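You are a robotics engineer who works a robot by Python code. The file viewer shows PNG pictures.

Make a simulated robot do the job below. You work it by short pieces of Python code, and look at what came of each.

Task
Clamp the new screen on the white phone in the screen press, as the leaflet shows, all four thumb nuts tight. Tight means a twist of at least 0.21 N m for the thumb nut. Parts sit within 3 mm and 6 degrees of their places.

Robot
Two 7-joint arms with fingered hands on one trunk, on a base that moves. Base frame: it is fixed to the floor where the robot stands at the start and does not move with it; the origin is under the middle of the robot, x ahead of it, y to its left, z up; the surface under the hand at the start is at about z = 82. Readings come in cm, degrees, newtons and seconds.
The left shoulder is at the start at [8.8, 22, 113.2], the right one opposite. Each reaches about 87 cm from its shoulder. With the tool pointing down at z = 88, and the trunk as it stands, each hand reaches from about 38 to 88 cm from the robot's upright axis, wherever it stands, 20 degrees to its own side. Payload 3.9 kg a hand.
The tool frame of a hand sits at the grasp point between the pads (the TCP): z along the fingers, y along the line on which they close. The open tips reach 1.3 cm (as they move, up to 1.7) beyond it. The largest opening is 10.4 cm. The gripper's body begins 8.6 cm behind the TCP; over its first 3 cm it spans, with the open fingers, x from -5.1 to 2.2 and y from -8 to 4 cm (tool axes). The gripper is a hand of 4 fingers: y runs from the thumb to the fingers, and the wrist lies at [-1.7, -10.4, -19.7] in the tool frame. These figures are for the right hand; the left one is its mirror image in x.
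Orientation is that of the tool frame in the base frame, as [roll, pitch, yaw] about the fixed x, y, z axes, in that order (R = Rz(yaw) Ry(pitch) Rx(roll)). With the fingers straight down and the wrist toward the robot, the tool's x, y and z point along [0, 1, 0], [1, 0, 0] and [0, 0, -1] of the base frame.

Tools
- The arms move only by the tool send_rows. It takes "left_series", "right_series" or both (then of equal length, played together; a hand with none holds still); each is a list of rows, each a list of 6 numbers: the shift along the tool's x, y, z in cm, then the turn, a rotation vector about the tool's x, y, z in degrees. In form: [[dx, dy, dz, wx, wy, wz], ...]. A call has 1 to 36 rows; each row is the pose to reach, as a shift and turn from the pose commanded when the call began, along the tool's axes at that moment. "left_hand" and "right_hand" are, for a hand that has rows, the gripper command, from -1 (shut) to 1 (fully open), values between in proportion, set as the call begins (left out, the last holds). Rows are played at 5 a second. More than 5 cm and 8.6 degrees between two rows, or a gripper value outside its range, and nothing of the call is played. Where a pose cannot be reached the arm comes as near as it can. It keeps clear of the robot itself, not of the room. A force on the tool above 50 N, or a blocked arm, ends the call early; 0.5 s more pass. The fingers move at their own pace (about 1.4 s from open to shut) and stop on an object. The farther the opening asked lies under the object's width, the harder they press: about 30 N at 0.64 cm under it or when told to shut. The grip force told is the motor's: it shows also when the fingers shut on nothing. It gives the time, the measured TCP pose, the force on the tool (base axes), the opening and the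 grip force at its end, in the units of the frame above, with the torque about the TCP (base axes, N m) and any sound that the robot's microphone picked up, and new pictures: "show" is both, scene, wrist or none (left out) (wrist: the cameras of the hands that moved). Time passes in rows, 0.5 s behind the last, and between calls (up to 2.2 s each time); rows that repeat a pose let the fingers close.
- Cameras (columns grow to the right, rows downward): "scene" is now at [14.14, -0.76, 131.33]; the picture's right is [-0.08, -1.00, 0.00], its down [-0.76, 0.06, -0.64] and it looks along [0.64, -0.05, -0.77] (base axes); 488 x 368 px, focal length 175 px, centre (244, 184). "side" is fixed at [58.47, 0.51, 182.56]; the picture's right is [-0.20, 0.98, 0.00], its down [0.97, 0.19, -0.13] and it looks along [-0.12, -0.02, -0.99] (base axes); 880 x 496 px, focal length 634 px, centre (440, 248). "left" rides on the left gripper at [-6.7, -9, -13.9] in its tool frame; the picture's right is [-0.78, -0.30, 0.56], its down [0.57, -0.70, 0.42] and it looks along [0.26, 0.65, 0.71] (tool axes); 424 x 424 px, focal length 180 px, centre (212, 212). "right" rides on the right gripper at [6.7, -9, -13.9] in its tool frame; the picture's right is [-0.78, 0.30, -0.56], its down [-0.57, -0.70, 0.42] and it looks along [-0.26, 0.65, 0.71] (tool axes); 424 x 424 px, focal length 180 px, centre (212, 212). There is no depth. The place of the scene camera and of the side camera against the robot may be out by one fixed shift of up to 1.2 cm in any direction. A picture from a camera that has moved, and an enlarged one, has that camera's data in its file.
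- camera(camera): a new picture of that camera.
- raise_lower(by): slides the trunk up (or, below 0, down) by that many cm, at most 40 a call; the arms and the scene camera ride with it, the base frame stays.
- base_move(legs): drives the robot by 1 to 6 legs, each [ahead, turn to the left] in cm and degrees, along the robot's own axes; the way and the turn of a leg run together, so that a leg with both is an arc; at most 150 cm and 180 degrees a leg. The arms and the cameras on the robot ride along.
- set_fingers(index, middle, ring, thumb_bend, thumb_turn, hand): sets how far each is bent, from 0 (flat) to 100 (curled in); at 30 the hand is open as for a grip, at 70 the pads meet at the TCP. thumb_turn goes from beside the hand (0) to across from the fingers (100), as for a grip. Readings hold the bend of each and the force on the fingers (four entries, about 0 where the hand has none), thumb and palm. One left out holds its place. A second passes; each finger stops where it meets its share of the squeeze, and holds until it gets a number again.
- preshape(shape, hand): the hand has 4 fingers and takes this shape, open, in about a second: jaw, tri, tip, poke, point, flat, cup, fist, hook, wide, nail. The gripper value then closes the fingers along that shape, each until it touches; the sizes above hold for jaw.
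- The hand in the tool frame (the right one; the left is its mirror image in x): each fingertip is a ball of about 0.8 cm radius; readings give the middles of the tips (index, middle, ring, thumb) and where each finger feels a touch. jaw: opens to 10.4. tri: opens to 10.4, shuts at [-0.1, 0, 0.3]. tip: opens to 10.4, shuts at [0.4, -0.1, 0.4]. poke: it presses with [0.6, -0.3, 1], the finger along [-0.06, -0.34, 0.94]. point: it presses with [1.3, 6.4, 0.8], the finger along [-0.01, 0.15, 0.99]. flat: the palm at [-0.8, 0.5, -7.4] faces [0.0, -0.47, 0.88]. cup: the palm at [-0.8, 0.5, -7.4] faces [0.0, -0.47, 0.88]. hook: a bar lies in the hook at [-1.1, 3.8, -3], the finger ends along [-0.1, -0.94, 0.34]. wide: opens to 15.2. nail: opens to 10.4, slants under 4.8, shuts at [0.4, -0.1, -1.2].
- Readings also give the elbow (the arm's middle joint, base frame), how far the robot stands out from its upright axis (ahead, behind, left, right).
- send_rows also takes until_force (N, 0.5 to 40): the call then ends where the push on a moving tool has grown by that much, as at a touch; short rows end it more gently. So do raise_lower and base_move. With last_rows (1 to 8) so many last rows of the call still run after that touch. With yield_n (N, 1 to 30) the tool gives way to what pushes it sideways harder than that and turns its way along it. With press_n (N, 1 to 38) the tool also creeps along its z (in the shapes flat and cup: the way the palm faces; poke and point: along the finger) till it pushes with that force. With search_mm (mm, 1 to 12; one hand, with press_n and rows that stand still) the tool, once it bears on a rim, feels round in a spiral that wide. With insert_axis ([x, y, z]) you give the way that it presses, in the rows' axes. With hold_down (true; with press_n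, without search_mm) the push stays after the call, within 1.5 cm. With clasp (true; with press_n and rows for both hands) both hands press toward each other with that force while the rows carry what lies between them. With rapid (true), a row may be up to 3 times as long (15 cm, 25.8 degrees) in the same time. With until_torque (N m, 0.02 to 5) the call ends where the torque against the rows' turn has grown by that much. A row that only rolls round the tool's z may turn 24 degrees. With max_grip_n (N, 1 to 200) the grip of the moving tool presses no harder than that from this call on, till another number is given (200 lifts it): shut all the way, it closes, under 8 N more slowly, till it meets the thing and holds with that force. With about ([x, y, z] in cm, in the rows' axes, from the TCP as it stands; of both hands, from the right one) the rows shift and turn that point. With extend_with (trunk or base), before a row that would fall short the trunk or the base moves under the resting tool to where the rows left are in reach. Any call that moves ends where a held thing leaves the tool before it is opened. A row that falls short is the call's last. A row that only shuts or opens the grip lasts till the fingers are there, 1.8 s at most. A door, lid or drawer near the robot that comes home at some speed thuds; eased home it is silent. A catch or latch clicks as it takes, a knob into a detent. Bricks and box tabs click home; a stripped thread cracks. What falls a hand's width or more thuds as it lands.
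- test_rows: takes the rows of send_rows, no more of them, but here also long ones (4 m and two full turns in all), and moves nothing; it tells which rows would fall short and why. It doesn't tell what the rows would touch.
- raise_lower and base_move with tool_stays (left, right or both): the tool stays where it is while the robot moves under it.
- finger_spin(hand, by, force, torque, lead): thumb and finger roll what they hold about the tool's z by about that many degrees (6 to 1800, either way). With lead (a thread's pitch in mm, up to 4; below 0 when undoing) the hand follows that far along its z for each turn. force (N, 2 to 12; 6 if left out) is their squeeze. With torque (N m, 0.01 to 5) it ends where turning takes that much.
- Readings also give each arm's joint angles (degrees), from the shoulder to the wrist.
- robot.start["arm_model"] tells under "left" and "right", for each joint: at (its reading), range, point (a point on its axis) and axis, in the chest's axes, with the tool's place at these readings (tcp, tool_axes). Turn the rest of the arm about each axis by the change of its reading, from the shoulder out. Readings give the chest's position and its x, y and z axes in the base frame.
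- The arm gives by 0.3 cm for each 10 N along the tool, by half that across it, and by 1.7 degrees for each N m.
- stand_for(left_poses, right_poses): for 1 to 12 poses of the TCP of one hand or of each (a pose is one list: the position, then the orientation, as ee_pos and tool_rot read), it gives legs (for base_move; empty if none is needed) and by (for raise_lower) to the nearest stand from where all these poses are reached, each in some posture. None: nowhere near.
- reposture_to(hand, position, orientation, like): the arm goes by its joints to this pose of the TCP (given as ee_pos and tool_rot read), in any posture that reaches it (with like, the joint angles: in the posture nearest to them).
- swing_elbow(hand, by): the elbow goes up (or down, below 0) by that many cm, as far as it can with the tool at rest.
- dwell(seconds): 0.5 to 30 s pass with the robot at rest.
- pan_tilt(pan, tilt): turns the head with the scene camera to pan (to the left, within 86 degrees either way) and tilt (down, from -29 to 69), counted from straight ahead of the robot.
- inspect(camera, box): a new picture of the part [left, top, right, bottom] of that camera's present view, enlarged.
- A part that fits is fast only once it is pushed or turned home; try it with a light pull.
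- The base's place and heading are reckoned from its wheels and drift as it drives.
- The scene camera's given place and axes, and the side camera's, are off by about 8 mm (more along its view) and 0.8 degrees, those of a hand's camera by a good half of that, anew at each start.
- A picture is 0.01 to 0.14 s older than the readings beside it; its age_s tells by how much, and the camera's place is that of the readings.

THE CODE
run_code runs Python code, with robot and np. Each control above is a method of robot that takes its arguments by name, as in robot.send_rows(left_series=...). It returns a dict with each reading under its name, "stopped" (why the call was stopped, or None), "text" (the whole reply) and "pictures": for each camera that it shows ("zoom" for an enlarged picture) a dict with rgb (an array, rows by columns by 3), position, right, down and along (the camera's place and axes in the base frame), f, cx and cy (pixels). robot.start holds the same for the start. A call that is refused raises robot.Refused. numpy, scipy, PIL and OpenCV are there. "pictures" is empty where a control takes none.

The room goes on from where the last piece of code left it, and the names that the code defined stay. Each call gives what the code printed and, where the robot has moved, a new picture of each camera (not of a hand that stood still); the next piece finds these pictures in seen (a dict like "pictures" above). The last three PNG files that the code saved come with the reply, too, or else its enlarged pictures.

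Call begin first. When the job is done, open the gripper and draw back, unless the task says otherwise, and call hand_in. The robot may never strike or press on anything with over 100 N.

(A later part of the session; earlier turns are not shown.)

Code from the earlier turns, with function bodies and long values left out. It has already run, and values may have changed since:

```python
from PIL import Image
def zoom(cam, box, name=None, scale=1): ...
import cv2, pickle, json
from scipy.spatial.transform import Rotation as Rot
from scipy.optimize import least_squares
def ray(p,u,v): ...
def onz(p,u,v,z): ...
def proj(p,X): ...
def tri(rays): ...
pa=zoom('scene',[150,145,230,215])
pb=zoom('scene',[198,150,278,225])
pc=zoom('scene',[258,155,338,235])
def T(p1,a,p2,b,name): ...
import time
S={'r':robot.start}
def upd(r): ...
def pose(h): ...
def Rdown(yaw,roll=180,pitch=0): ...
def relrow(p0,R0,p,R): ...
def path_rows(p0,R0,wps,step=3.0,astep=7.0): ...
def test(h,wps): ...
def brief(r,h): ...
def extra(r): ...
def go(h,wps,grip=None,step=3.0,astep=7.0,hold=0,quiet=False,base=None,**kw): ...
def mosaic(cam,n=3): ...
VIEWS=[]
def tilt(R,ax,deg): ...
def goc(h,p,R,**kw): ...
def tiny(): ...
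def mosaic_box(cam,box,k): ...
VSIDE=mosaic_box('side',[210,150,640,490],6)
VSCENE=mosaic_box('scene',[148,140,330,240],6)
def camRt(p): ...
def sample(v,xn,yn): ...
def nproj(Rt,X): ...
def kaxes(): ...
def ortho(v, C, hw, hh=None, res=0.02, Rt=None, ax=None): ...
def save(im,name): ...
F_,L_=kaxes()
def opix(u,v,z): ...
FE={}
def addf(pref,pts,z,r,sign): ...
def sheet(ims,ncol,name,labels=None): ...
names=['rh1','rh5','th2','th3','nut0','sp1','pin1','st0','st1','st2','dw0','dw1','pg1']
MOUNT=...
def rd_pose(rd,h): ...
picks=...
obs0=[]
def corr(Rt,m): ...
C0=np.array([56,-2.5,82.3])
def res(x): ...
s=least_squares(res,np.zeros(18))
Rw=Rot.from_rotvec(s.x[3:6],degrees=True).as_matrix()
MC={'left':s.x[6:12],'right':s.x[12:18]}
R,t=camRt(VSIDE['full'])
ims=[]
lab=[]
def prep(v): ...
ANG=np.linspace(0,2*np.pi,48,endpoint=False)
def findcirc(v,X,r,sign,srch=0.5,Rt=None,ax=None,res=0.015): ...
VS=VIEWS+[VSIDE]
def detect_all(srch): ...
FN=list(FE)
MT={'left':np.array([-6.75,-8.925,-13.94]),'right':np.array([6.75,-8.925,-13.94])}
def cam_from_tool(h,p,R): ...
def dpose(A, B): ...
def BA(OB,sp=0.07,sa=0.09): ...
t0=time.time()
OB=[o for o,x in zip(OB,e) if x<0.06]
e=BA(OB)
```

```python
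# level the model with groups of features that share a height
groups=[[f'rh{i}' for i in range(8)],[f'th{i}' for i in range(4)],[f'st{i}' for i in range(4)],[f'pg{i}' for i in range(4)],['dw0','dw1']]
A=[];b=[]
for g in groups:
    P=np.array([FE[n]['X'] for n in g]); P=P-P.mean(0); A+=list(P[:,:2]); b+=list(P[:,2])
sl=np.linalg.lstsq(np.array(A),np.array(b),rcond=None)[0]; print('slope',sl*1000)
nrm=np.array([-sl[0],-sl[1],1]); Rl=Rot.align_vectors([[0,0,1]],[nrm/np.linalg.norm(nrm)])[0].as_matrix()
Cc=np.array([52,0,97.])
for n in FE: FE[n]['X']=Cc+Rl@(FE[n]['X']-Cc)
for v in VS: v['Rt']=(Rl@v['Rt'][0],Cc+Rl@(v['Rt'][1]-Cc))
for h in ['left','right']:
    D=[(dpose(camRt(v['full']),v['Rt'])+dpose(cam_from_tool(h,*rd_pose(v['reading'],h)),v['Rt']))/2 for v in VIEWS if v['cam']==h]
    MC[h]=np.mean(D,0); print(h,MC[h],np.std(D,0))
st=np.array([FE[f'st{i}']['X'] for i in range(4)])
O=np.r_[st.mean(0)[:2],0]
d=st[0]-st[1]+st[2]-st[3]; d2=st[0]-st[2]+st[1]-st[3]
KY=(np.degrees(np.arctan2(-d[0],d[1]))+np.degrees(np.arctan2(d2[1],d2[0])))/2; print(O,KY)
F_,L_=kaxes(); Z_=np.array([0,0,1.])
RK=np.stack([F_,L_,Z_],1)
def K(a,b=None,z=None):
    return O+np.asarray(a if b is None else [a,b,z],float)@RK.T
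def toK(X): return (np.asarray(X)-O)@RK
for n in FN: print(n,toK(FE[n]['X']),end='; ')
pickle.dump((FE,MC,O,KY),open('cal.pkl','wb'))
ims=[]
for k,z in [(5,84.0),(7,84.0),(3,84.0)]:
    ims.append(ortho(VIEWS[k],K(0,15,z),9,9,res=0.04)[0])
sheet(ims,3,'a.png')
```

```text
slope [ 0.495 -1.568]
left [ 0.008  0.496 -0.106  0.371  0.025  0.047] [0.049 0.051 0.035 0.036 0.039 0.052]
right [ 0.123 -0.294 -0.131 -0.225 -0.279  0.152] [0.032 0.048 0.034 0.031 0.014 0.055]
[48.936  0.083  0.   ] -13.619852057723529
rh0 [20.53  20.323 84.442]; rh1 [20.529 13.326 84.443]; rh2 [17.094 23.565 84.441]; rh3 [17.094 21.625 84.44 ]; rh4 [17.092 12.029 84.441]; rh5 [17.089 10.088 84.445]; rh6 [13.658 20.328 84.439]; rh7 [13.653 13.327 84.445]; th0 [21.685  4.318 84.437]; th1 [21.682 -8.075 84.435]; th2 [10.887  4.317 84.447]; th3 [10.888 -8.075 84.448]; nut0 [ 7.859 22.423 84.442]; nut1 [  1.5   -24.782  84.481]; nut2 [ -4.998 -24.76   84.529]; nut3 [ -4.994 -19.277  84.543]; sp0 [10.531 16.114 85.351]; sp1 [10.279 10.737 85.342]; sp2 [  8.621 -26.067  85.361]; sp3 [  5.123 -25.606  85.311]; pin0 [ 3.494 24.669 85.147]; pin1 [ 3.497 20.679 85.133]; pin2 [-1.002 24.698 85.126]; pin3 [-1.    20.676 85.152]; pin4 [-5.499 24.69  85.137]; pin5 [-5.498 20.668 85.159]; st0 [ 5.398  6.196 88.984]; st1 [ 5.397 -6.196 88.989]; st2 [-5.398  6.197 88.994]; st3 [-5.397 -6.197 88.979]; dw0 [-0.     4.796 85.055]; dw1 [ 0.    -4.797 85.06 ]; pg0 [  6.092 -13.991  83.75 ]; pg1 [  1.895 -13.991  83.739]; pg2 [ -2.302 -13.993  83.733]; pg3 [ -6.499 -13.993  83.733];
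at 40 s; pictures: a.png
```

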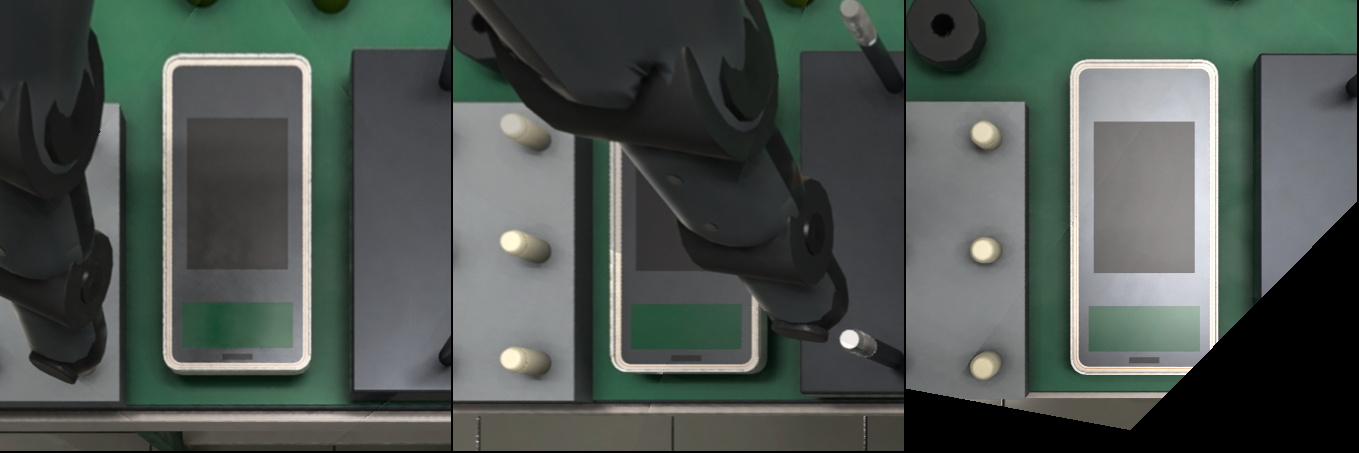

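```python
def edge_obs(v,Rt,P,T,srch=0.15,sign=0,minG=6):
    # search across the projected edge; srch in cm at the point's distance. returns image points (normalised), normals, strength
    x0=np.stack(nproj(Rt,P),-1); x1=np.stack(nproj(Rt,P+0.05*T),-1)
    t=x1-x0; t/=np.linalg.norm(t,axis=1,keepdims=True)+1e-12; nr=np.stack([t[:,1],-t[:,0]],1)
    dep=((P-Rt[1])@Rt[0])[:,2]
    fz=max([q['f'] for q in v['tiles']]+[v['full']['f']]); px=1/fz
    n=int(min(80,max(4,np.ceil(srch/np.median(np.abs(dep))/px*2))))
    s=np.arange(-n-2,n+3)*0.5*px
    prof=0;okk=True
    for dt in (-1.5,0,1.5):
        xy=x0[:,None,:]+s[None,:,None]*nr[:,None,:]+dt*px*t[:,None,:]
        im,ok=sample(v,xy[...,0],xy[...,1]); prof=prof+im/3; okk=okk&ok.all(1)
    D=prof[:,4:]-prof[:,:-4]; ss=s[2:-2]
    G=np.sqrt((D**2).mean(-1))
    sg=np.broadcast_to(np.asarray(sign),(len(P),))[:,None]
    G=np.where(sg==0,G,G*np.sign(D.mean(-1))*sg)
    j=(G*np.exp(-0.7*(ss/ss[-1])**2)).argmax(1); off=np.zeros(len(P)); g0=G[np.arange(len(P)),j]
    for q in range(len(P)):
        lo=max(0,j[q]-4);hi=min(len(ss),j[q]+5); g=np.maximum(G[q,lo:hi]-0.5*g0[q],0)+1e-9
        off[q]=(g*ss[lo:hi]).sum()/g.sum()
    good=okk&(g0>minG)&(dep>3)&(j>0)&(j<len(ss)-1)
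    return x0+off[:,None]*nr,nr,good,np.abs(dep)
def fit_edges(model,x0,views,srchs=(0.3,0.12,0.06),prior=None,sig=0.012,camfn=None,verbose=True):
    x=np.array(x0,float); x00=x.copy()
    getRt=(lambda v,x:v['Rt']) if camfn is None else camfn
    for sr in srchs:
        ob=[]
        for v in views:
            m=model(x,getRt(v,x)); ob.append(edge_obs(v,getRt(v,x),m[0],m[1],sr,m[2] if len(m)>2 else 0))
            if len(m)>3: ob[-1]=(ob[-1][0],ob[-1][1],ob[-1][2]&m[3],ob[-1][3])
        def rs(y):
            out=[]
            for v,(xy,nr,good,dep) in zip(views,ob):
                Rt=getRt(v,y); P=model(y,Rt)[0]
                out.append((((np.stack(nproj(Rt,P),-1)-xy)*nr).sum(1)*dep)[good])
            return np.concatenate(out)
        for sc_ in (sr/3,sig):
            def rr(y):
                e=rs(y)/sc_; e=np.sign(e)*np.sqrt(np.log1p(e**2))
                return e if prior is None else np.r_[e,(y-x00)/np.array(prior)]
            s=least_squares(rr,x,x_scale=0.01,diff_step=None,max_nfev=40); x=s.x
    e=rs(x)
    try: sd=np.sqrt(np.diag(np.linalg.inv(s.jac.T@s.jac)))
    except Exception: sd=None
    info=dict(n=len(e),inl=float((np.abs(e)<0.025).mean()) if len(e) else 0,med=float(np.median(np.abs(e))) if len(e) else 9,sd=sd)
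    if verbose: print('fit',x,'n',info['n'],'inl %.2f med %.3f'%(info['inl'],info['med']))
    return x,info
def rect_pts(ha,hb,inset=0.1,n=10):
    P=[];T=[]
    for s_ in (1,-1):
        for t in np.linspace(-1,1,n):
            P.append([s_*ha,t*(hb-inset),0]);T.append([0,s_,0])
            P.append([t*(ha-inset),s_*hb,0]);T.append([-s_,0,0])
    return np.array(P),np.array(T,float)
def Rz(d): return Rot.from_euler('z',d,degrees=True).as_matrix()
def rectmodel(inset):
    def m(x,Rt):
        P,T=rect_pts(x[4],x[5],inset); R=RK@Rz(x[3])
        return K(x[:3])+P@R.T,T@R.T
    return m
def steep(C,lim=0.55):
    out=[]
    for v in VS:
        d=K(C)-v['Rt'][1]; xn,yn=nproj(v['Rt'],K(C))
        if -d[2]/np.linalg.norm(d)>lim and abs(xn)<1.1 and abs(yn)<1.1: out.append(v)
    return out
PARTS={}
for n,x0,ins in [('battery',[1.05,14.5,83.9,0,3.0,2.0],0.1),('board',[-4.1,14.5,83.9,0,0.9,2.2],0.1),('phone',[0.3,14.5,84.0,0,6.2,2.9],0.9),
                 ('display',[16.4,-23.5,84.0,0,4.9,2.55],0.1),('screen',[16.5,-23.5,84.0,0,6.05,2.75],0.9),('pad',[16.7,-15.2,84.4,0,6.1,2.8],0.9),
                 ('red',[17.09,16.83,84.44,0,4.2,7.6],0.1),('top',[16.29,-1.88,84.44,0,6.6,7.45],0.1),('base',[0,0,84.3,0,6.7,9.9],0.1),('holder',[-1,22.7,83.8,0,5.9,3.4],0.1),('mat',[8.6,-0.3,82.9,0,15.2,27.5],0.1)]:
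    print(n,end=' '); PARTS[n],_=fit_edges(rectmodel(ins),x0,steep(x0[:3],0.5),srchs=(0.35,0.15,0.08,0.05))
```

```text
battery fit [ 1.098 14.493 84.29  -0.013  2.996  1.996] n 549 inl 0.99 med 0.003
board fit [-4.1   14.297 84.294  0.004  0.898  2.392] n 471 inl 0.98 med 0.003
phone fit [ 0.3   14.49  84.439  0.009  6.21   2.915] n 491 inl 0.99 med 0.006
display fit [ 16.412 -23.684  83.898   0.001   4.87    2.517] n 381 inl 0.83 med 0.009
screen fit [ 16.497 -23.548  83.88    0.103   6.109   2.662] n 361 inl 0.84 med 0.010
pad fit [ 16.704 -15.253  84.412   0.055   6.145   2.843] n 587 inl 0.93 med 0.006
red fit [17.087 16.824 84.436  0.001  4.204  7.603] n 569 inl 0.88 med 0.007
top fit [16.278 -1.879 84.441 -0.008  6.607  7.503] n 841 inl 0.93 med 0.005
base fit [ 0.012 -0.006 84.471  0.02   6.692  9.888] n 508 inl 0.78 med 0.012
holder fit [-1.001 22.685 83.851  0.002  5.991  3.397] n 356 inl 0.96 med 0.004
mat fit [ 8.621 -0.205 82.786  0.08  15.307 27.616] n 274 inl 0.65 med 0.016
at 40 s; pictures: none, as the robot has not moved
```

```python
def face(v,C,hw,z0=82.5,z1=85.5,res=0.015,along='b',Rt=None):
    zc=(z0+z1)/2
    ax=(Z_,L_) if along=='b' else (Z_,F_)
    im,ok=ortho(v,K(C[0],C[1],zc),hw,(z1-z0)/2,res=res,ax=ax,Rt=Rt)
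    im=np.ascontiguousarray(np.clip(255*(im/255)**0.6,0,255).astype(np.uint8)); n=im.shape[0]//2
    for z in np.arange(np.ceil(z0*2)/2,z1+0.01,0.5):
        y=int(round(n-(z-zc)/res)); cv2.line(im,(0,y),(14,y),(255,255,0),1); cv2.line(im,(im.shape[1]//2-4,y),(im.shape[1]//2+4,y),(255,255,0),1); cv2.putText(im,f'{z:.1f}',(15,y+4),cv2.FONT_HERSHEY_SIMPLEX,0.33,(255,255,0),1)
    return im
def bestview(C,dirK,elev=40):
    best=[]
    for k,v in enumerate(VIEWS):
        d=toK(v['Rt'][1])-np.array(C); n=np.linalg.norm(d); xn,yn=nproj(v['Rt'],K(C))
        if abs(xn)>1.1 or abs(yn)>1.1: continue
        best.append((np.dot(d/n,dirK)/n,k))
    return [k for _,k in sorted(best)[::-1]]
ims=[];lab=[]
for n,C in [('red',[12.885,10.5,84]),('top',[9.68,3.5,84]),('pad',[10.56,-15,84]),('scr',[10.3,-23.6,84]),('phone',[-5.9,14.5,84]),('base',[-6.7,8,84]),('hold',[-7,21,84]),('nut',[6.4,22.42,84])]:
    for k in bestview(C,[-1,0,0])[:2]:
        ims.append(face(VIEWS[k],C,2.4)); lab.append(f'       {n} v{k}')
sheet(ims,4,'a.png',lab)
ims=[ortho(VIEWS[k],K(16.5,-19.5,83.9),8,7.5,res=0.035)[0] for k in (14,16)]+[ortho(VSIDE,K(16.5,-19.5,83.9),8,7.5,res=0.035)[0]]
sheet(ims,3,'b.png')
```

```text
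at 40 s; pictures: a.png, b.png
```

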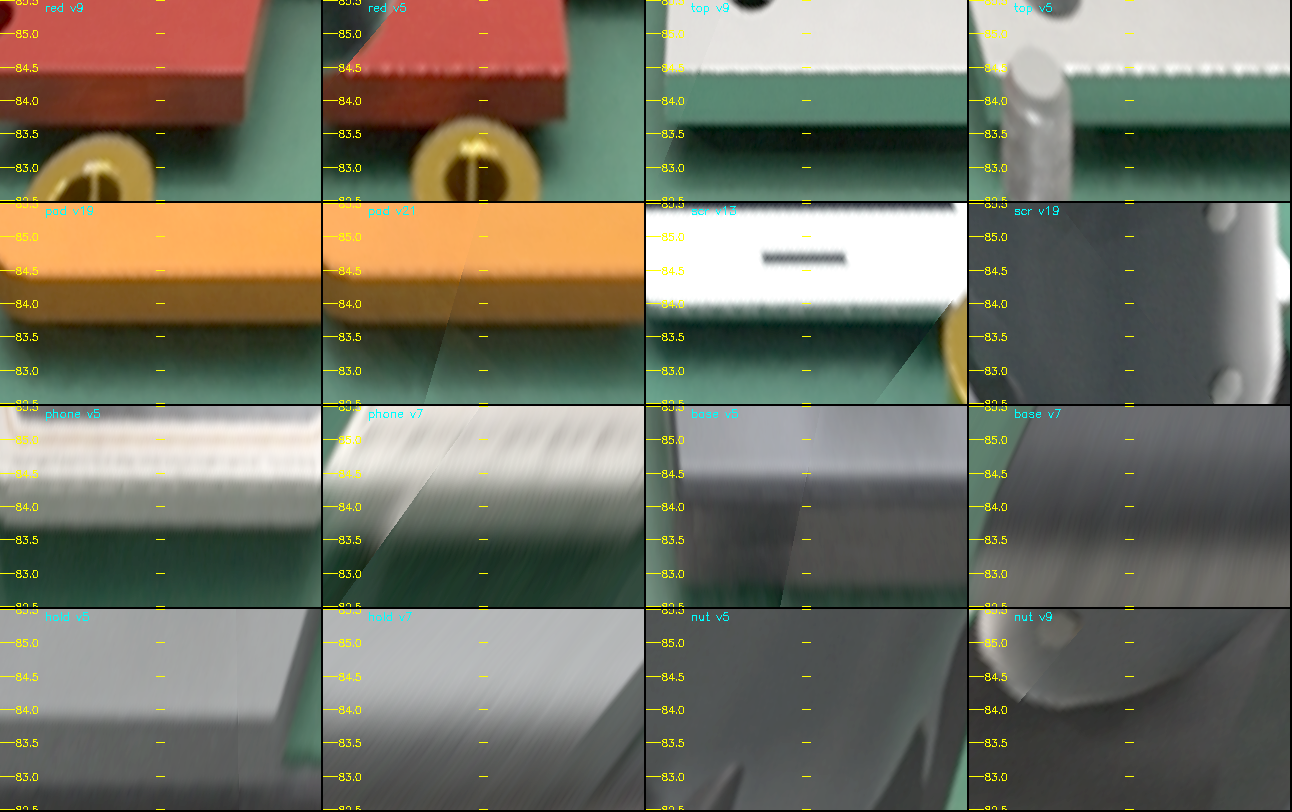

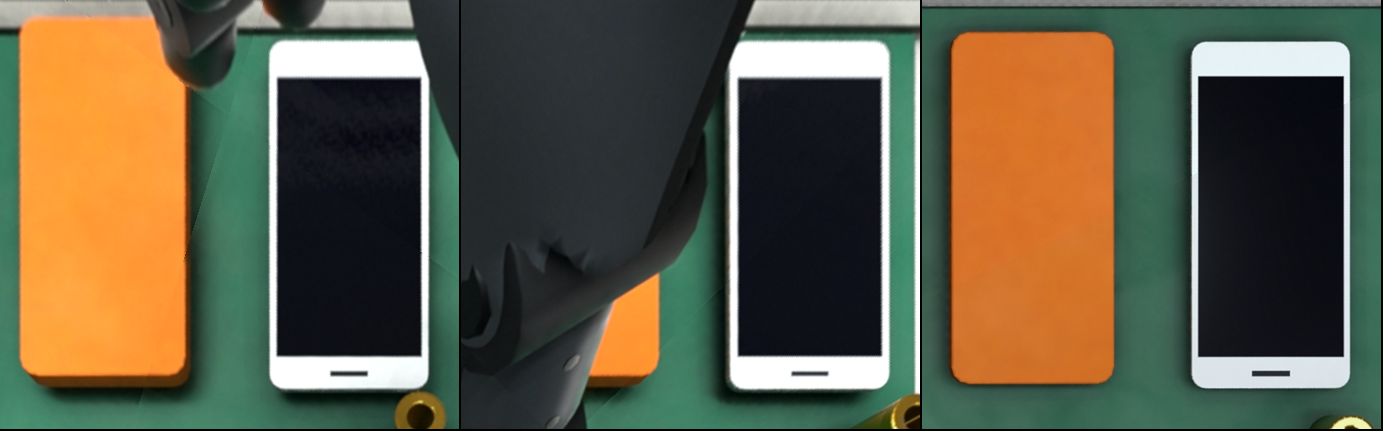

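```python
def grip(h,g,n=1,**kw):
    r=upd(robot.send_rows(**{h+'_series':[[0]*6]*n,h+'_hand':float(g)},**kw)); return r
def tips(h): return np.array(S['r'][h+'_fingertips'])
TAB={}
for shp in ['tri','tip','nail','jaw']:
    r=upd(robot.preshape(shape=shp,hand='left')); extra(r)
    print(shp,'open',r['left_opening'],tips('left').round(2).tolist(),r['left_bend'])
    TAB[shp]=[]
    for g in [0.8,0.6,0.3,0.1,-0.2,-0.4,-0.6,-0.8]:
        r=grip('left',g,2)
        TAB[shp].append((g,r['left_opening'],tips('left')))
        print('  ',g,r['left_opening'],tips('left').round(2).tolist(),r['left_bend'])
        if g==-0.6 and shp in('tip','nail','tri'):
            p=robot.camera(camera='left')['pictures']['left']; TAB[shp+'_im']=zoom('left',[130,140,330,340])['rgb']
    grip('left',1,2)
sheet([TAB[s+'_im'] for s in ('tri','tip','nail')],3,'a.png',['tri','tip','nail'])
```

```text
tri open 10.38 [[-1.16, 5.9, 0.25], [1.09, 6.02, 0.38], [2.99, -0.7, -4.9], [-0.05, -5.98, 0.08]] [30.0, 30.0, 92.0, 30.0, 98.0]
   0.8 9.3 [[-1.17, 5.4, 0.4], [1.16, 5.49, 0.36], [2.95, -0.72, -5.44], [0.02, -5.47, 0.21]] [33.0, 34.0, 95.0, 35.0, 98.0]
   0.6 8.39 [[-1.15, 4.92, 0.42], [1.16, 4.87, 0.42], [2.95, -0.72, -5.44], [0.05, -5.06, 0.3]] [38.0, 38.0, 95.0, 38.0, 99.0]
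   0.3 6.98 [[-1.14, 4.06, 0.38], [1.15, 4.02, 0.4], [2.95, -0.72, -5.44], [0.05, -4.18, 0.35]] [44.0, 44.0, 95.0, 43.0, 99.0]
   0.1 5.73 [[-1.03, 3.58, 0.4], [1.12, 3.56, 0.37], [2.95, -0.72, -5.44], [-0.07, -3.73, 0.31]] [48.0, 48.0, 95.0, 48.0, 100.0]
   -0.2 3.96 [[-0.84, 2.86, 0.38], [1.11, 2.78, 0.34], [2.95, -0.72, -5.44], [0.0, -3.0, 0.25]] [54.0, 54.0, 95.0, 55.0, 100.0]
   -0.4 3.04 [[-0.88, 2.29, 0.44], [1.07, 2.21, 0.39], [2.97, -0.69, -5.41], [-0.03, -2.34, 0.32]] [59.0, 58.0, 95.0, 59.0, 100.0]
   -0.6 1.81 [[-0.84, 1.78, 0.39], [1.06, 1.7, 0.39], [3.0, -0.73, -5.43], [0.07, -1.67, 0.34]] [62.0, 63.0, 95.0, 64.0, 100.0]
   -0.8 0.95 [[-0.72, 1.3, 0.42], [1.02, 1.31, 0.37], [3.0, -0.73, -5.43], [0.06, -1.23, 0.25]] [66.0, 66.0, 95.0, 67.0, 100.0]
tip open 9.28 [[-1.21, 5.75, 0.35], [1.19, -0.32, -4.43], [3.0, -0.73, -5.43], [-0.05, -5.94, 0.06]] [32.0, 92.0, 95.0, 34.0, 98.0]
   0.8 9.06 [[-1.23, 5.31, 0.44], [1.08, -0.27, -4.57], [3.0, -0.73, -5.43], [-0.02, -5.62, 0.18]] [34.0, 93.0, 95.0, 36.0, 98.0]
   0.6 8.35 [[-1.1, 4.67, 0.47], [1.08, -0.27, -4.57], [3.0, -0.73, -5.43], [0.0, -4.76, 0.49]] [40.0, 93.0, 95.0, 38.0, 99.0]
   0.3 6.75 [[-0.95, 3.98, 0.44], [1.13, -0.4, -4.59], [3.0, -0.73, -5.43], [-0.1, -4.22, 0.33]] [45.0, 93.0, 95.0, 43.0, 99.0]
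   0.1 5.46 [[-0.9, 3.5, 0.39], [1.12, -0.31, -4.57], [3.0, -0.73, -5.43], [-0.01, -3.73, 0.28]] [49.0, 93.0, 95.0, 51.0, 99.0]
   -0.2 3.98 [[-0.88, 2.62, 0.41], [1.12, -0.31, -4.57], [3.0, -0.73, -5.43], [0.0, -2.93, 0.26]] [55.0, 93.0, 95.0, 55.0, 100.0]
   -0.4 2.74 [[-0.92, 2.2, 0.36], [1.12, -0.44, -4.6], [3.0, -0.73, -5.43], [0.02, -2.41, 0.33]] [59.0, 93.0, 95.0, 60.0, 100.0]
   -0.6 2.1 [[-0.82, 1.87, 0.34], [1.12, -0.44, -4.6], [3.0, -0.73, -5.43], [0.05, -1.88, 0.28]] [62.0, 93.0, 95.0, 62.0, 100.0]
   -0.8 0.94 [[-0.82, 1.19, 0.43], [1.12, -0.44, -4.6], [3.0, -0.73, -5.43], [0.02, -1.26, 0.27]] [67.0, 93.0, 95.0, 66.0, 100.0]
nail open 9.64 [[-1.22, 5.79, 0.32], [1.12, -0.44, -4.6], [2.98, -0.71, -5.31], [0.07, -5.99, 0.1]] [31.0, 93.0, 95.0, 36.0, 98.0]
   0.8 9.49 [[-1.25, 5.45, 0.44], [1.12, -0.44, -4.6], [2.98, -0.71, -5.31], [-0.05, -5.51, 0.28]] [33.0, 93.0, 95.0, 32.0, 98.0]
   0.6 7.84 [[-1.08, 4.43, 0.48], [1.13, -0.39, -4.65], [3.01, -0.76, -5.54], [-0.04, -4.56, 0.29]] [41.0, 94.0, 96.0, 40.0, 99.0]
   0.3 6.74 [[-1.1, 3.97, 0.02], [1.12, -0.31, -4.59], [3.08, -0.67, -5.38], [0.03, -4.14, -0.02]] [47.0, 93.0, 95.0, 41.0, 99.0]
   0.1 3.38 [[-0.97, 1.76, -0.86], [1.13, -0.28, -5.03], [3.02, -0.74, -5.73], [-0.06, -1.99, -0.69]] [71.0, 95.0, 97.0, 42.0, 100.0]
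   -0.2 4.16 [[-1.07, 2.83, -1.19], [1.04, -0.33, -4.58], [3.0, -0.71, -5.36], [-0.07, -2.89, -1.23]] [64.0, 93.0, 95.0, 43.0, 100.0]
   -0.4 3.11 [[-0.92, 2.18, -1.27], [1.04, -0.33, -4.58], [3.0, -0.71, -5.36], [-0.14, -2.35, -1.41]] [70.0, 93.0, 95.0, 50.0, 100.0]
   -0.6 2.0 [[-0.95, 1.7, -1.12], [1.04, -0.33, -4.58], [3.0, -0.71, -5.36], [0.01, -1.79, -1.33]] [72.0, 93.0, 95.0, 50.0, 100.0]
   -0.8 0.89 [[-0.87, 1.03, -1.23], [1.04, -0.33, -4.58], [3.05, -0.65, -5.49], [-0.03, -1.22, -1.37]] [75.0, 93.0, 95.0, 50.0, 100.0]
jaw open 9.42 [[-1.17, 5.73, 0.32], [1.1, 5.58, 0.39], [3.37, 5.14, 0.18], [0.06, -5.98, 0.1]] [31.0, 33.0, 37.0, 35.0, 98.0]
   0.8 9.17 [[-1.22, 5.43, 0.44], [1.06, 5.57, 0.44], [3.42, 5.51, 0.06], [0.04, -5.61, 0.23]] [33.0, 34.0, 34.0, 36.0, 98.0]
   0.6 8.37 [[-1.05, 4.92, 0.36], [1.08, 4.93, 0.42], [3.44, 4.91, -0.02], [0.0, -5.16, 0.29]] [38.0, 38.0, 38.0, 38.0, 99.0]
   0.3 6.89 [[-1.11, 4.14, 0.32], [1.08, 4.18, 0.43], [3.29, 4.18, -0.03], [0.01, -4.18, 0.34]] [44.0, 44.0, 44.0, 44.0, 99.0]
   0.1 5.7 [[-1.04, 3.58, 0.4], [1.11, 3.56, 0.44], [3.24, 3.67, 0.01], [0.01, -3.75, 0.25]] [48.0, 48.0, 48.0, 48.0, 100.0]
   -0.2 4.05 [[-0.86, 2.77, 0.45], [1.13, 2.91, 0.39], [3.19, 2.82, -0.09], [0.03, -2.82, 0.31]] [55.0, 54.0, 54.0, 55.0, 100.0]
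   -0.4 2.79 [[-0.93, 2.03, 0.45], [1.11, 2.15, 0.34], [3.22, 2.36, -0.05], [-0.03, -1.86, 0.21]] [60.0, 60.0, 58.0, 60.0, 100.0]
   -0.6 2.1 [[-0.79, 1.76, 0.36], [1.06, 1.86, 0.41], [3.06, 1.95, -0.07], [0.05, -1.82, 0.23]] [62.0, 62.0, 62.0, 62.0, 100.0]
   -0.8 1.09 [[-0.88, 1.38, 0.39], [1.04, 1.25, 0.45], [3.14, 1.34, 0.01], [-0.03, -1.31, 0.26]] [67.0, 67.0, 66.0, 66.0, 100.0]
at 95 s; pictures: scene, left, side, a.png
```

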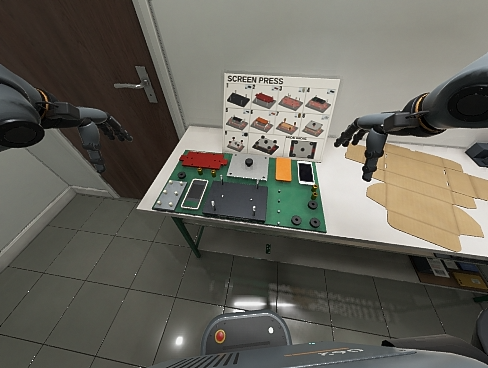

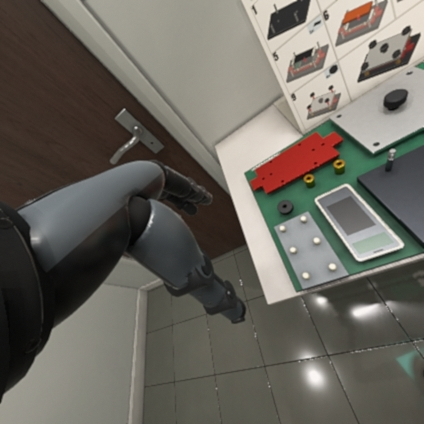

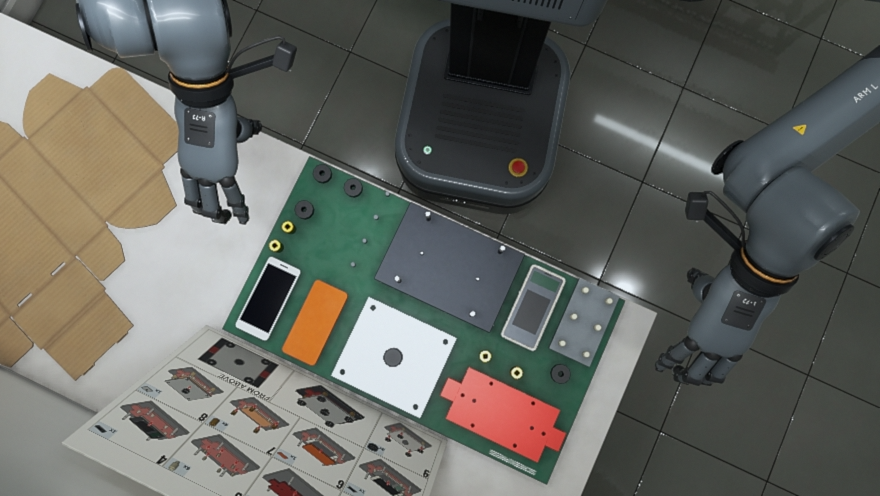

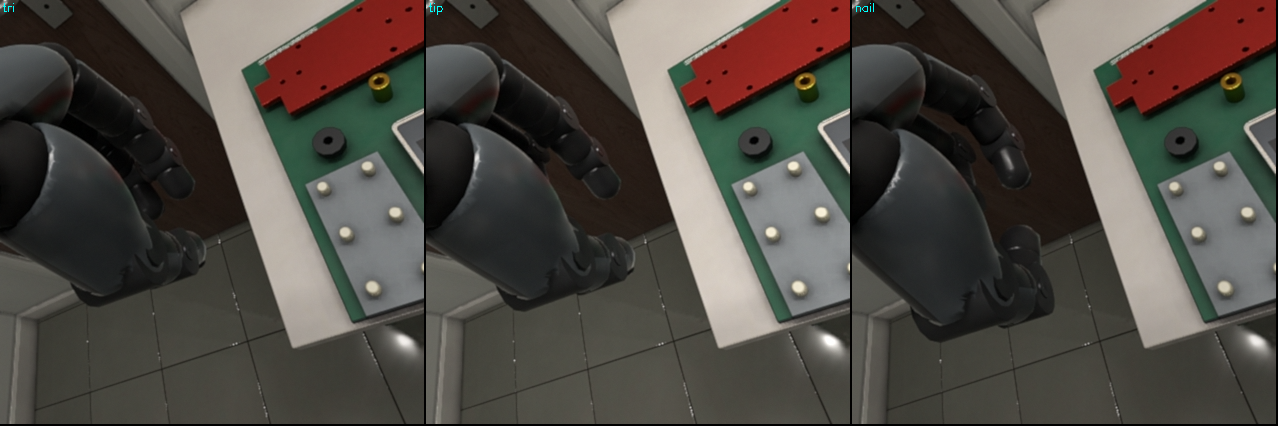

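```python
for n in FE:
    rr=[o[3] for o in OB if o[1]==n]; FE[n]['r']=float(np.median(rr))
ACTIVE=set(FE)
MCS={}
def prior_cam(v):
    h=v['cam']; g=camRt(v['full'])
    if h=='side': return VSIDE['Rt']
    if h=='scene': return corr(g,MC['scene'])
    c2=cam_from_tool(h,*rd_pose(v['reading'],h)); d=dpose(g,c2)
    return corr(corr(g,d/2),MC[h])
def tool_from_cam(h,Rt):
    Rm=Rot.from_rotvec(MC[h][3:],degrees=True).as_matrix()
    Rc=Rt[0]@Rm.T; tc=Rt[1]-Rc@MC[h][:3]
    R=Rc@MOUNT[h][1].T
    return tc-R@MT[h],R
def localise(v,sp=0.05,sa=0.05,srch=0.25,verbose=True):
    Rt0=v['Rt']; Rt=Rt0
    for sr in (srch,0.08):
        ob=[]
        for n in ACTIVE:
            f=FE[n]; xn,yn=nproj(Rt,f['X']); d=f['X']-Rt[1]
            if abs(xn)>1.2 or abs(yn)>1.2 or -d[2]/np.linalg.norm(d)<0.33: continue
            if not any(0<t['cx']+t['f']*xn<t['rgb'].shape[1] and 0<t['cy']+t['f']*yn<t['rgb'].shape[0] for t in v['tiles']): continue
            o=findcirc(v,f['X'],f['r'],f['sign'],sr,Rt=Rt)
            if o['score']>0.5 and o['inl']>0.6 and abs(o['r']-f['r'])<0.04: ob.append((n,np.array(nproj(Rt,o['X'])),np.linalg.norm(d)))
        if not ob: break
        X=np.array([FE[o[0]]['X'] for o in ob]); uv=np.array([o[1] for o in ob]); dd=np.array([o[2] for o in ob])
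        sg=np.hypot(0.0002*dd if v['cam']!='side' else 0.005+0*dd,[0.015 if o[0][:2] in('sp','nu','pi') else 0.004 for o in ob])
        for k_ in (5,1):
            def rs(m):
                e=(np.stack(nproj(corr(Rt0,m),X),-1)-uv)*(dd/sg/k_)[:,None]
                q=(e**2).sum(1)+1e-12; e=e*np.sqrt(4*np.log1p(q/4)/q)[:,None]
                return np.r_[e.ravel(),m/np.array([sp]*3+[sa]*3)]
            s=least_squares(rs,dpose(Rt0,Rt)); Rt=corr(Rt0,s.x)
    v['Rt']=Rt
    if ob:
        e=np.linalg.norm(np.stack(nproj(Rt,X),-1)-uv,axis=1)*dd
        v['loc']={o[0]:round(float(x),3) for o,x in zip(ob,e)}
        if verbose: print(f"  loc {v['cam']}: n={len(ob)} med={np.median(e):.3f} max={e.max():.3f} shift",s.x)
    elif verbose: print('  loc',v['cam'],'no features')
    if v['cam'] in ('left','right'): v['tool']=tool_from_cam(v['cam'],Rt)
    return v
def snap(cam,n=4,box=None,verbose=True):
    if cam=='side': v=mosaic_box('side',box or [340,190,560,340],6)
    elif cam=='scene': v=mosaic_box('scene',box or [160,150,320,240],6)
    else: v=mosaic(cam,n)
    prep(v); v['Rt']=prior_cam(v)
    if cam=='side': return v
    return localise(v,verbose=verbose)
# scene camera calibration
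VSCENE['Rt']=camRt(VSCENE['full'])
pk=[('st3',pb,(646,566)),('st2',pb,(240,514)),('st1',pb,(682,296)),('st0',pb,(323,256)),('dw1',pb,(618,488)),('dw0',pb,(338,454)),('th2',pb,(416,237)),('sp0',pa,(590,261)),('pin4',pa,(165,602)),('nut2',pc,(644,620))]
g0=camRt(pb)
s=least_squares(lambda m:np.r_[np.concatenate([(np.array(nproj(corr(g0,m),FE[n]['X']))-np.array([(u[0]/2-p['cx'])/p['f'],(u[1]/2-p['cy'])/p['f']]))/0.001 for n,p,u in pk]),m/1.5],np.zeros(6))
VSCENE['Rt']=corr(camRt(VSCENE['full']),s.x); localise(VSCENE,sp=1,sa=1,srch=0.4)
MC['scene']=dpose(camRt(VSCENE['full']),VSCENE['Rt']); print(MC['scene'])
YK=90+KY
def ktool(pR):
    p,R=pR; return toK(p), Rot.from_matrix(RK.T@R@Rdown(YK).T@RK).as_rotvec(degrees=True)
upd(robot.preshape(shape='tri',hand='left'))
r=go('left',[(K(17.09,18.7,96),Rdown(YK)),(K(17.09,18.7,89),Rdown(YK))],grip=1,hold=2)
v=snap('left'); print(ktool(v['tool']),ktool(pose('left')))
def draw_on(v,Xs,rad,box=None,name='a.png',scale=3,lines=(),Rt=None,ret=False):
    Rt=v['Rt'] if Rt is None else Rt
    f=v['full']; 
    if box is None: box=[0,0,f['rgb'].shape[1],f['rgb'].shape[0]]
    uu,ww=np.meshgrid(np.arange(box[0]*scale,box[2]*scale)+0.5,np.arange(box[1]*scale,box[3]*scale)+0.5)
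    im,_=sample(v,(uu/scale-f['cx'])/f['f'],(ww/scale-f['cy'])/f['f'])
    im=np.ascontiguousarray(np.clip(255*(im/255)**0.7,0,255).astype(np.uint8))
    def px(X):
        xn,yn=nproj(Rt,X); return np.stack([(xn*f['f']+f['cx']-box[0])*scale-0.5,(yn*f['f']+f['cy']-box[1])*scale-0.5],-1)
    for X in Xs:
        d=X-Rt[1]; d/=np.linalg.norm(d); e1=np.cross(d,[0.1,0.3,1]);e1/=np.linalg.norm(e1);e2=np.cross(d,e1)
        cv2.polylines(im,[(px(X+rad*(np.outer(np.cos(ANG),e1)+np.outer(np.sin(ANG),e2)))*16).astype(np.int32)],True,(0,255,255),1,cv2.LINE_AA,4)
    for Ln in lines: cv2.polylines(im,[(px(np.array(Ln))*16).astype(np.int32)],False,(255,255,0),1,cv2.LINE_AA,4)
    if ret: return im
    Image.fromarray(im).save(name)
p,R=v['tool']; draw_on(v,[p+R@t for t in tips('left')[[0,1,3]]],0.8,box=[130,130,350,350],scale=3)
```

```text
loc scene: n=34 med=0.008 max=0.030 shift [-0.24   0.202  0.118  0.213  0.221 -0.02 ]
[-1.476 -1.108 -0.129  0.245  0.112  0.259]
t=101.2 left pos [70.01 14.09 89.23] rot [179.9  -0.2  76.2] F [-0.5  0.2  0.6] T [0.   0.04 0.  ] open 9.71 gf 0.1 stop: None
   >> left joints allow a turn about the tool's z of: [80.0, -110.0]
  loc left: n=8 med=0.003 max=0.006 shift [-0.02  -0.042  0.041  0.039  0.023 -0.005]
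(array([17.181, 18.579, 89.158]), array([ 0.154, -0.027, -0.206])) (array([17.183, 18.575, 89.23 ]), array([ 0.2 , -0.1 , -0.18]))
at 102 s; pictures: scene, left, side, a.png
```

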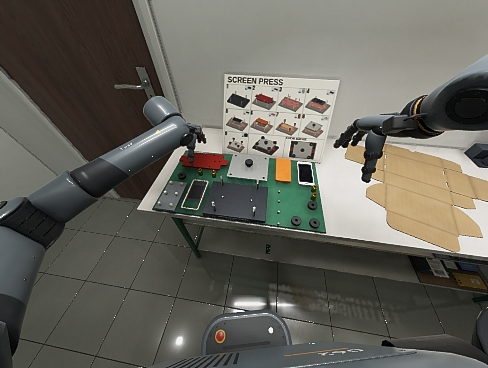

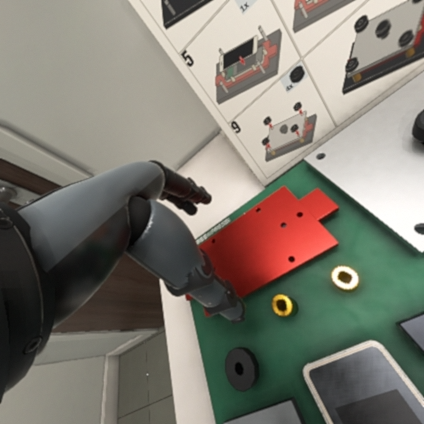

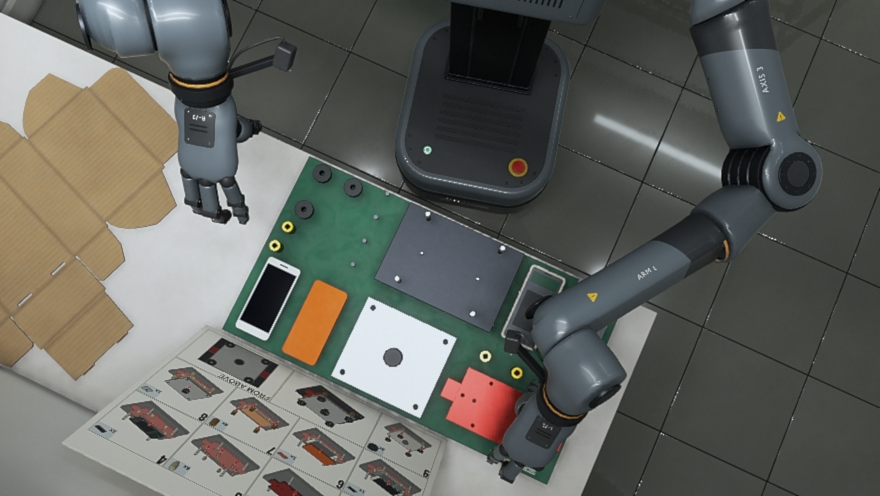

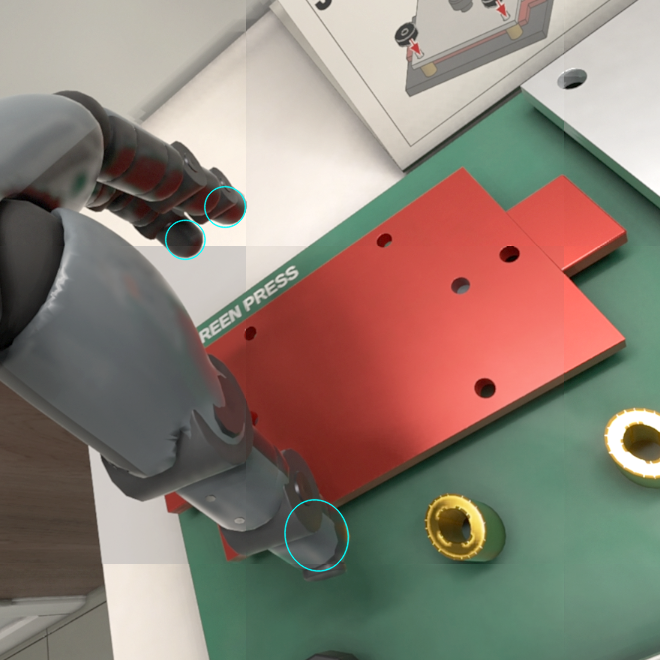

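```python
def cur(h,v=None):
    # best estimate of the tool pose from the readings (both noisy copies)
    if v is not None: return v['tool']
    p=robot.camera(camera=h)['pictures'][h]
    return tool_from_cam(h,prior_cam(dict(cam=h,full=p,reading=S['r'])))
def ktips(h,pR=None):
    p,R=pR or pose(h); return toK(p+tips(h)@R.T)
print(tips('left'))
r=go('left',[(K(17.09,18.65,84.62),Rdown(YK))],base=v['tool'],step=0.6,hold=2,until_force=4)
v=snap('left'); print(ktool(v['tool'])); print(ktips('left',v['tool']))
p,R=v['tool']; draw_on(v,[p+R@t for t in tips('left')[[0,1,3]]],0.8,box=[130,130,350,350],scale=3)
```

```text
[[-1.17  5.87  0.22]
 [ 1.07  6.01  0.43]
 [ 3.01 -0.71 -5.42]
 [-0.05 -6.02  0.13]]
t=106.1 left pos [69.95 14.19 84.51] rot [179.9  -0.2  76.2] F [ 0.4 -0.7  0.4] T [0.02 0.   0.04] open 9.71 gf 0.1 stop: None
   >> left joints allow a turn about the tool's z of: [80.0, -110.0]
  loc left: n=7 med=0.003 max=0.025 shift [ 0.058 -0.032  0.038  0.032  0.036  0.008]
(array([17.133, 18.602, 84.499]), array([ 0.178, -0.02 , -0.191]))
[[23.    17.413 84.277]
 [23.147 19.653 84.074]
 [16.432 21.598 89.928]
 [11.113 18.573 84.367]]
at 107 s; pictures: scene, left, side, a.png
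```

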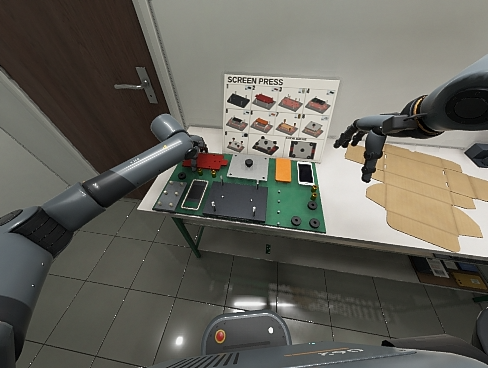

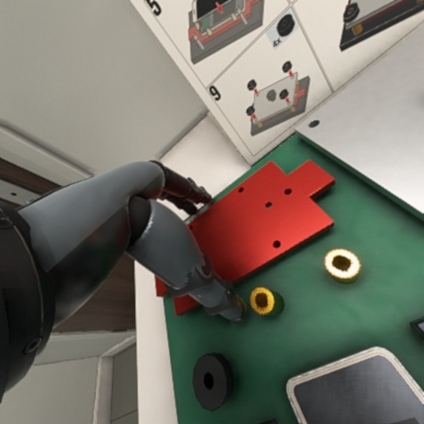

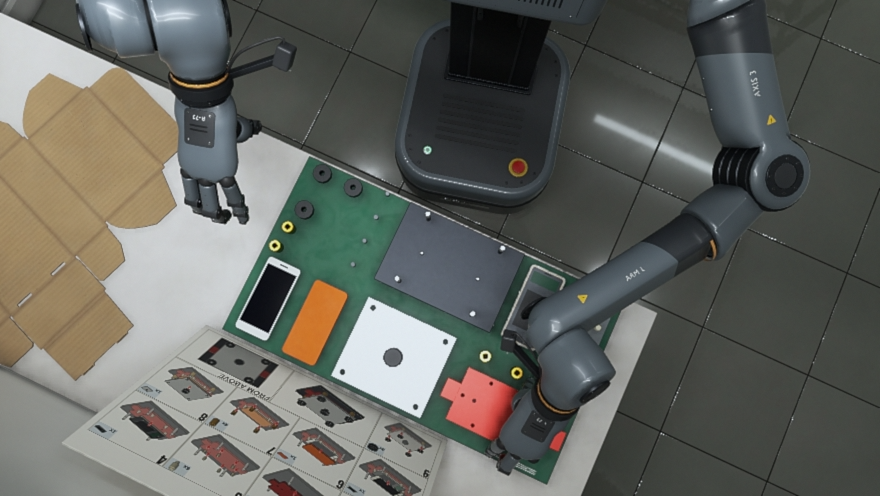

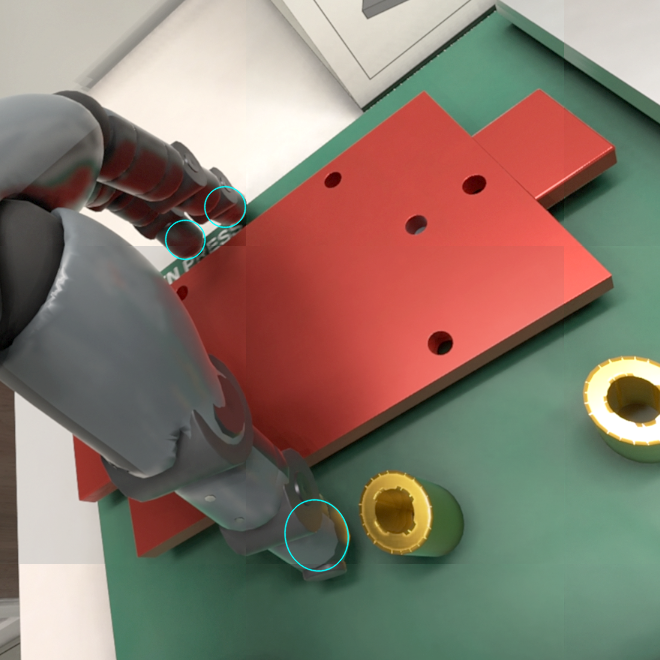

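```python
r=go('left',[(K(17.1,18.45,84.58),Rdown(YK))],base=v['tool'],step=0.6,hold=1)
r=grip('left',-1,3,max_grip_n=20); brief(r,'left'); extra(r); print(r['left_finger forces'],tips('left'))
ACTIVE-={f'rh{i}' for i in range(8)}
ACTIVE_RED=[f'rh{i}' for i in range(8)]
RH=np.array([[3.437,3.5],[3.437,-3.5],[0,6.738],[0,4.8],[0,-4.8],[0,-6.738],[-3.437,3.5],[-3.437,-3.5]])
def objT(x): return RK@Rot.from_rotvec(x[3:6],degrees=True).as_matrix(), K(x[:3])
def circ_pts(c,r,n=16):
    a=np.linspace(0,2*np.pi,n,endpoint=False)
    return np.stack([c[0]+r*np.cos(a),c[1]+r*np.sin(a),np.full(n,c[2] if len(c)>2 else 0.)],1),np.stack([-np.sin(a),np.cos(a),0*a],1)
def mk_model(P,T):
    def m(x,Rt):
        R,t=objT(x); return t+P@R.T,T@R.T
    return m
def join(*parts): return np.concatenate([p[0] for p in parts]),np.concatenate([p[1] for p in parts])
RED=join(rect_pts(4.2,7.6,0.2,14),*[circ_pts(c,0.312) for c in RH])
def overlay(v,model,x,box=None,scale=3,Xs=(),ret=False,name='a.png'):
    m=model(x,v['Rt']); P,T=m[0],m[1]
    if len(m)>3: P,T=P[m[3]],T[m[3]]
    return draw_on(v,Xs,0.8,box=box,scale=scale,lines=[[p-0.04*t,p+0.04*t] for p,t in zip(P,T)],ret=ret,name=name)
v=snap('left'); print(ktool(v['tool'])); print(ktips('left',v['tool']))
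vs=snap('side',box=[430,350,580,480])
x,info=fit_edges(mk_model(*RED),[17.09,16.826,84.44,0,0,0],[v,vs],srchs=(0.25,0.1,0.05)); print(info)
overlay(v,mk_model(*RED),x,box=[130,130,350,350])
```

```text
t=109.3 left pos [69.94 14.08 84.6 ] rot [179.9   0.2  76.7] F [0.2 0.2 0.5] T [0.02 0.01 0.  ] open 9.71 gf 0.1 stop: None
   >> left joints allow a turn about the tool's z of: [80.0, -110.0]
t=111.0 left pos [69.92 14.07 84.57] rot [179.9   0.2  76.7] F [ 1.2 -0.8 -0.5] T [-0.02  0.04  0.  ] open 8.32 gf 20.1 stop: None
   >> left joints allow a turn about the tool's z of: [80.0, -110.0]
[8.4, 8.6, 0.0, 0.0, 16.6, 0.0] [[-1.03  4.65  0.38]
 [ 1.08  4.69  0.45]
 [ 2.96 -0.76 -5.9 ]
 [ 0.15 -4.83  0.41]]
  loc left: n=3 med=0.002 max=0.011 shift [-0.008  0.015  0.057 -0.01  -0.     0.025]
(array([17.089, 18.536, 84.582]), array([-0.264, -0.041,  0.363]))
[[21.746 17.534 84.21 ]
 [21.773 19.644 84.13 ]
 [16.306 21.518 90.468]
 [12.259 18.654 84.168]]
fit [17.043 16.824 84.457 -0.023  0.059  0.283] n 221 inl 0.95 med 0.009
{'n': 221, 'inl': 0.9547511312217195, 'med': 0.009210961881007503, 'sd': array([0.003, 0.002, 0.005, 0.047, 0.059, 0.025])}
at 111 s; pictures: scene, left, side, a.png
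```

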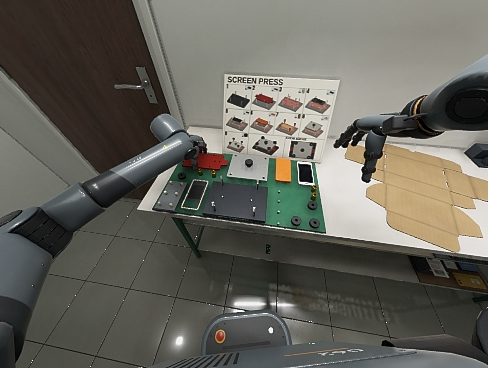

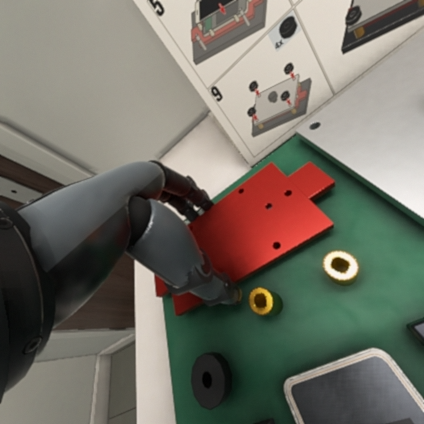

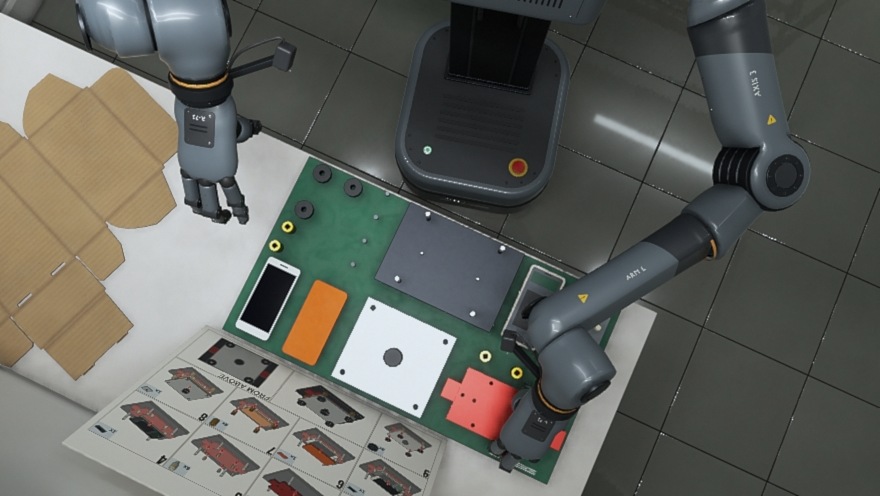

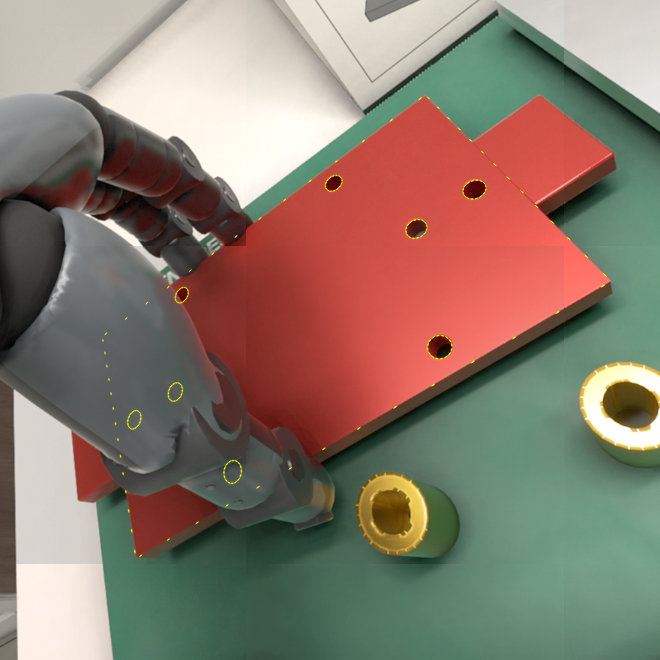

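```python
def to_hand(x,pR):
    R,t=objT(x); return pR[1].T@R, pR[1].T@(t-pR[0])
def from_hand(G,pR):
    R=pR[1]@G[0]; t=pR[0]+pR[1]@G[1]
    return np.r_[toK(t),Rot.from_matrix(RK.T@R).as_rotvec(degrees=True)]
def hand_for(x,G):
    R,t=objT(np.array(x,float)); Rh=R@G[0].T
    return t-Rh@G[1],Rh
G=to_hand(x,v['tool']); print(G[1])
p,R=v['tool']
r=go('left',[(p+[0,0,0.5],R),(p+[0,0,1.2],R),(p+[0,0,3.2],R)],base=v['tool'],step=0.7,hold=4); print(r['left_mean force'],r['left_finger forces'])
v=snap('left'); vs=snap('side',box=[430,350,580,480])
x0=from_hand(G,v['tool']); print(x0)
x,info=fit_edges(mk_model(*RED),x0,[v,vs],srchs=(0.5,0.25,0.1,0.05))
overlay(v,mk_model(*RED),x,box=[130,130,350,350])
```

```text
[-1.712 -0.057  0.132]
t=113.1 left pos [69.87 14.23 87.62] rot [179.9   0.1  76.7] F [ 0.3 -0.7 -3. ] T [0.03 0.01 0.01] open 8.2 gf 19.5 stop: None
   >> left joints allow a turn about the tool's z of: [80.0, -110.0]
[0.1, 0.36, -2.99] [9.3, 8.6, 0.0, 0.1, 17.9, 0.0]
  loc left: n=2 med=0.001 max=0.002 shift [ 0.028  0.006 -0.042 -0.001  0.015  0.003]
[16.985 16.885 87.612  0.009  0.07   0.244]
fit [16.977 16.863 87.486  3.663  0.267  0.37 ] n 215 inl 0.93 med 0.008
at 113 s; pictures: scene, left, side, a.png
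```

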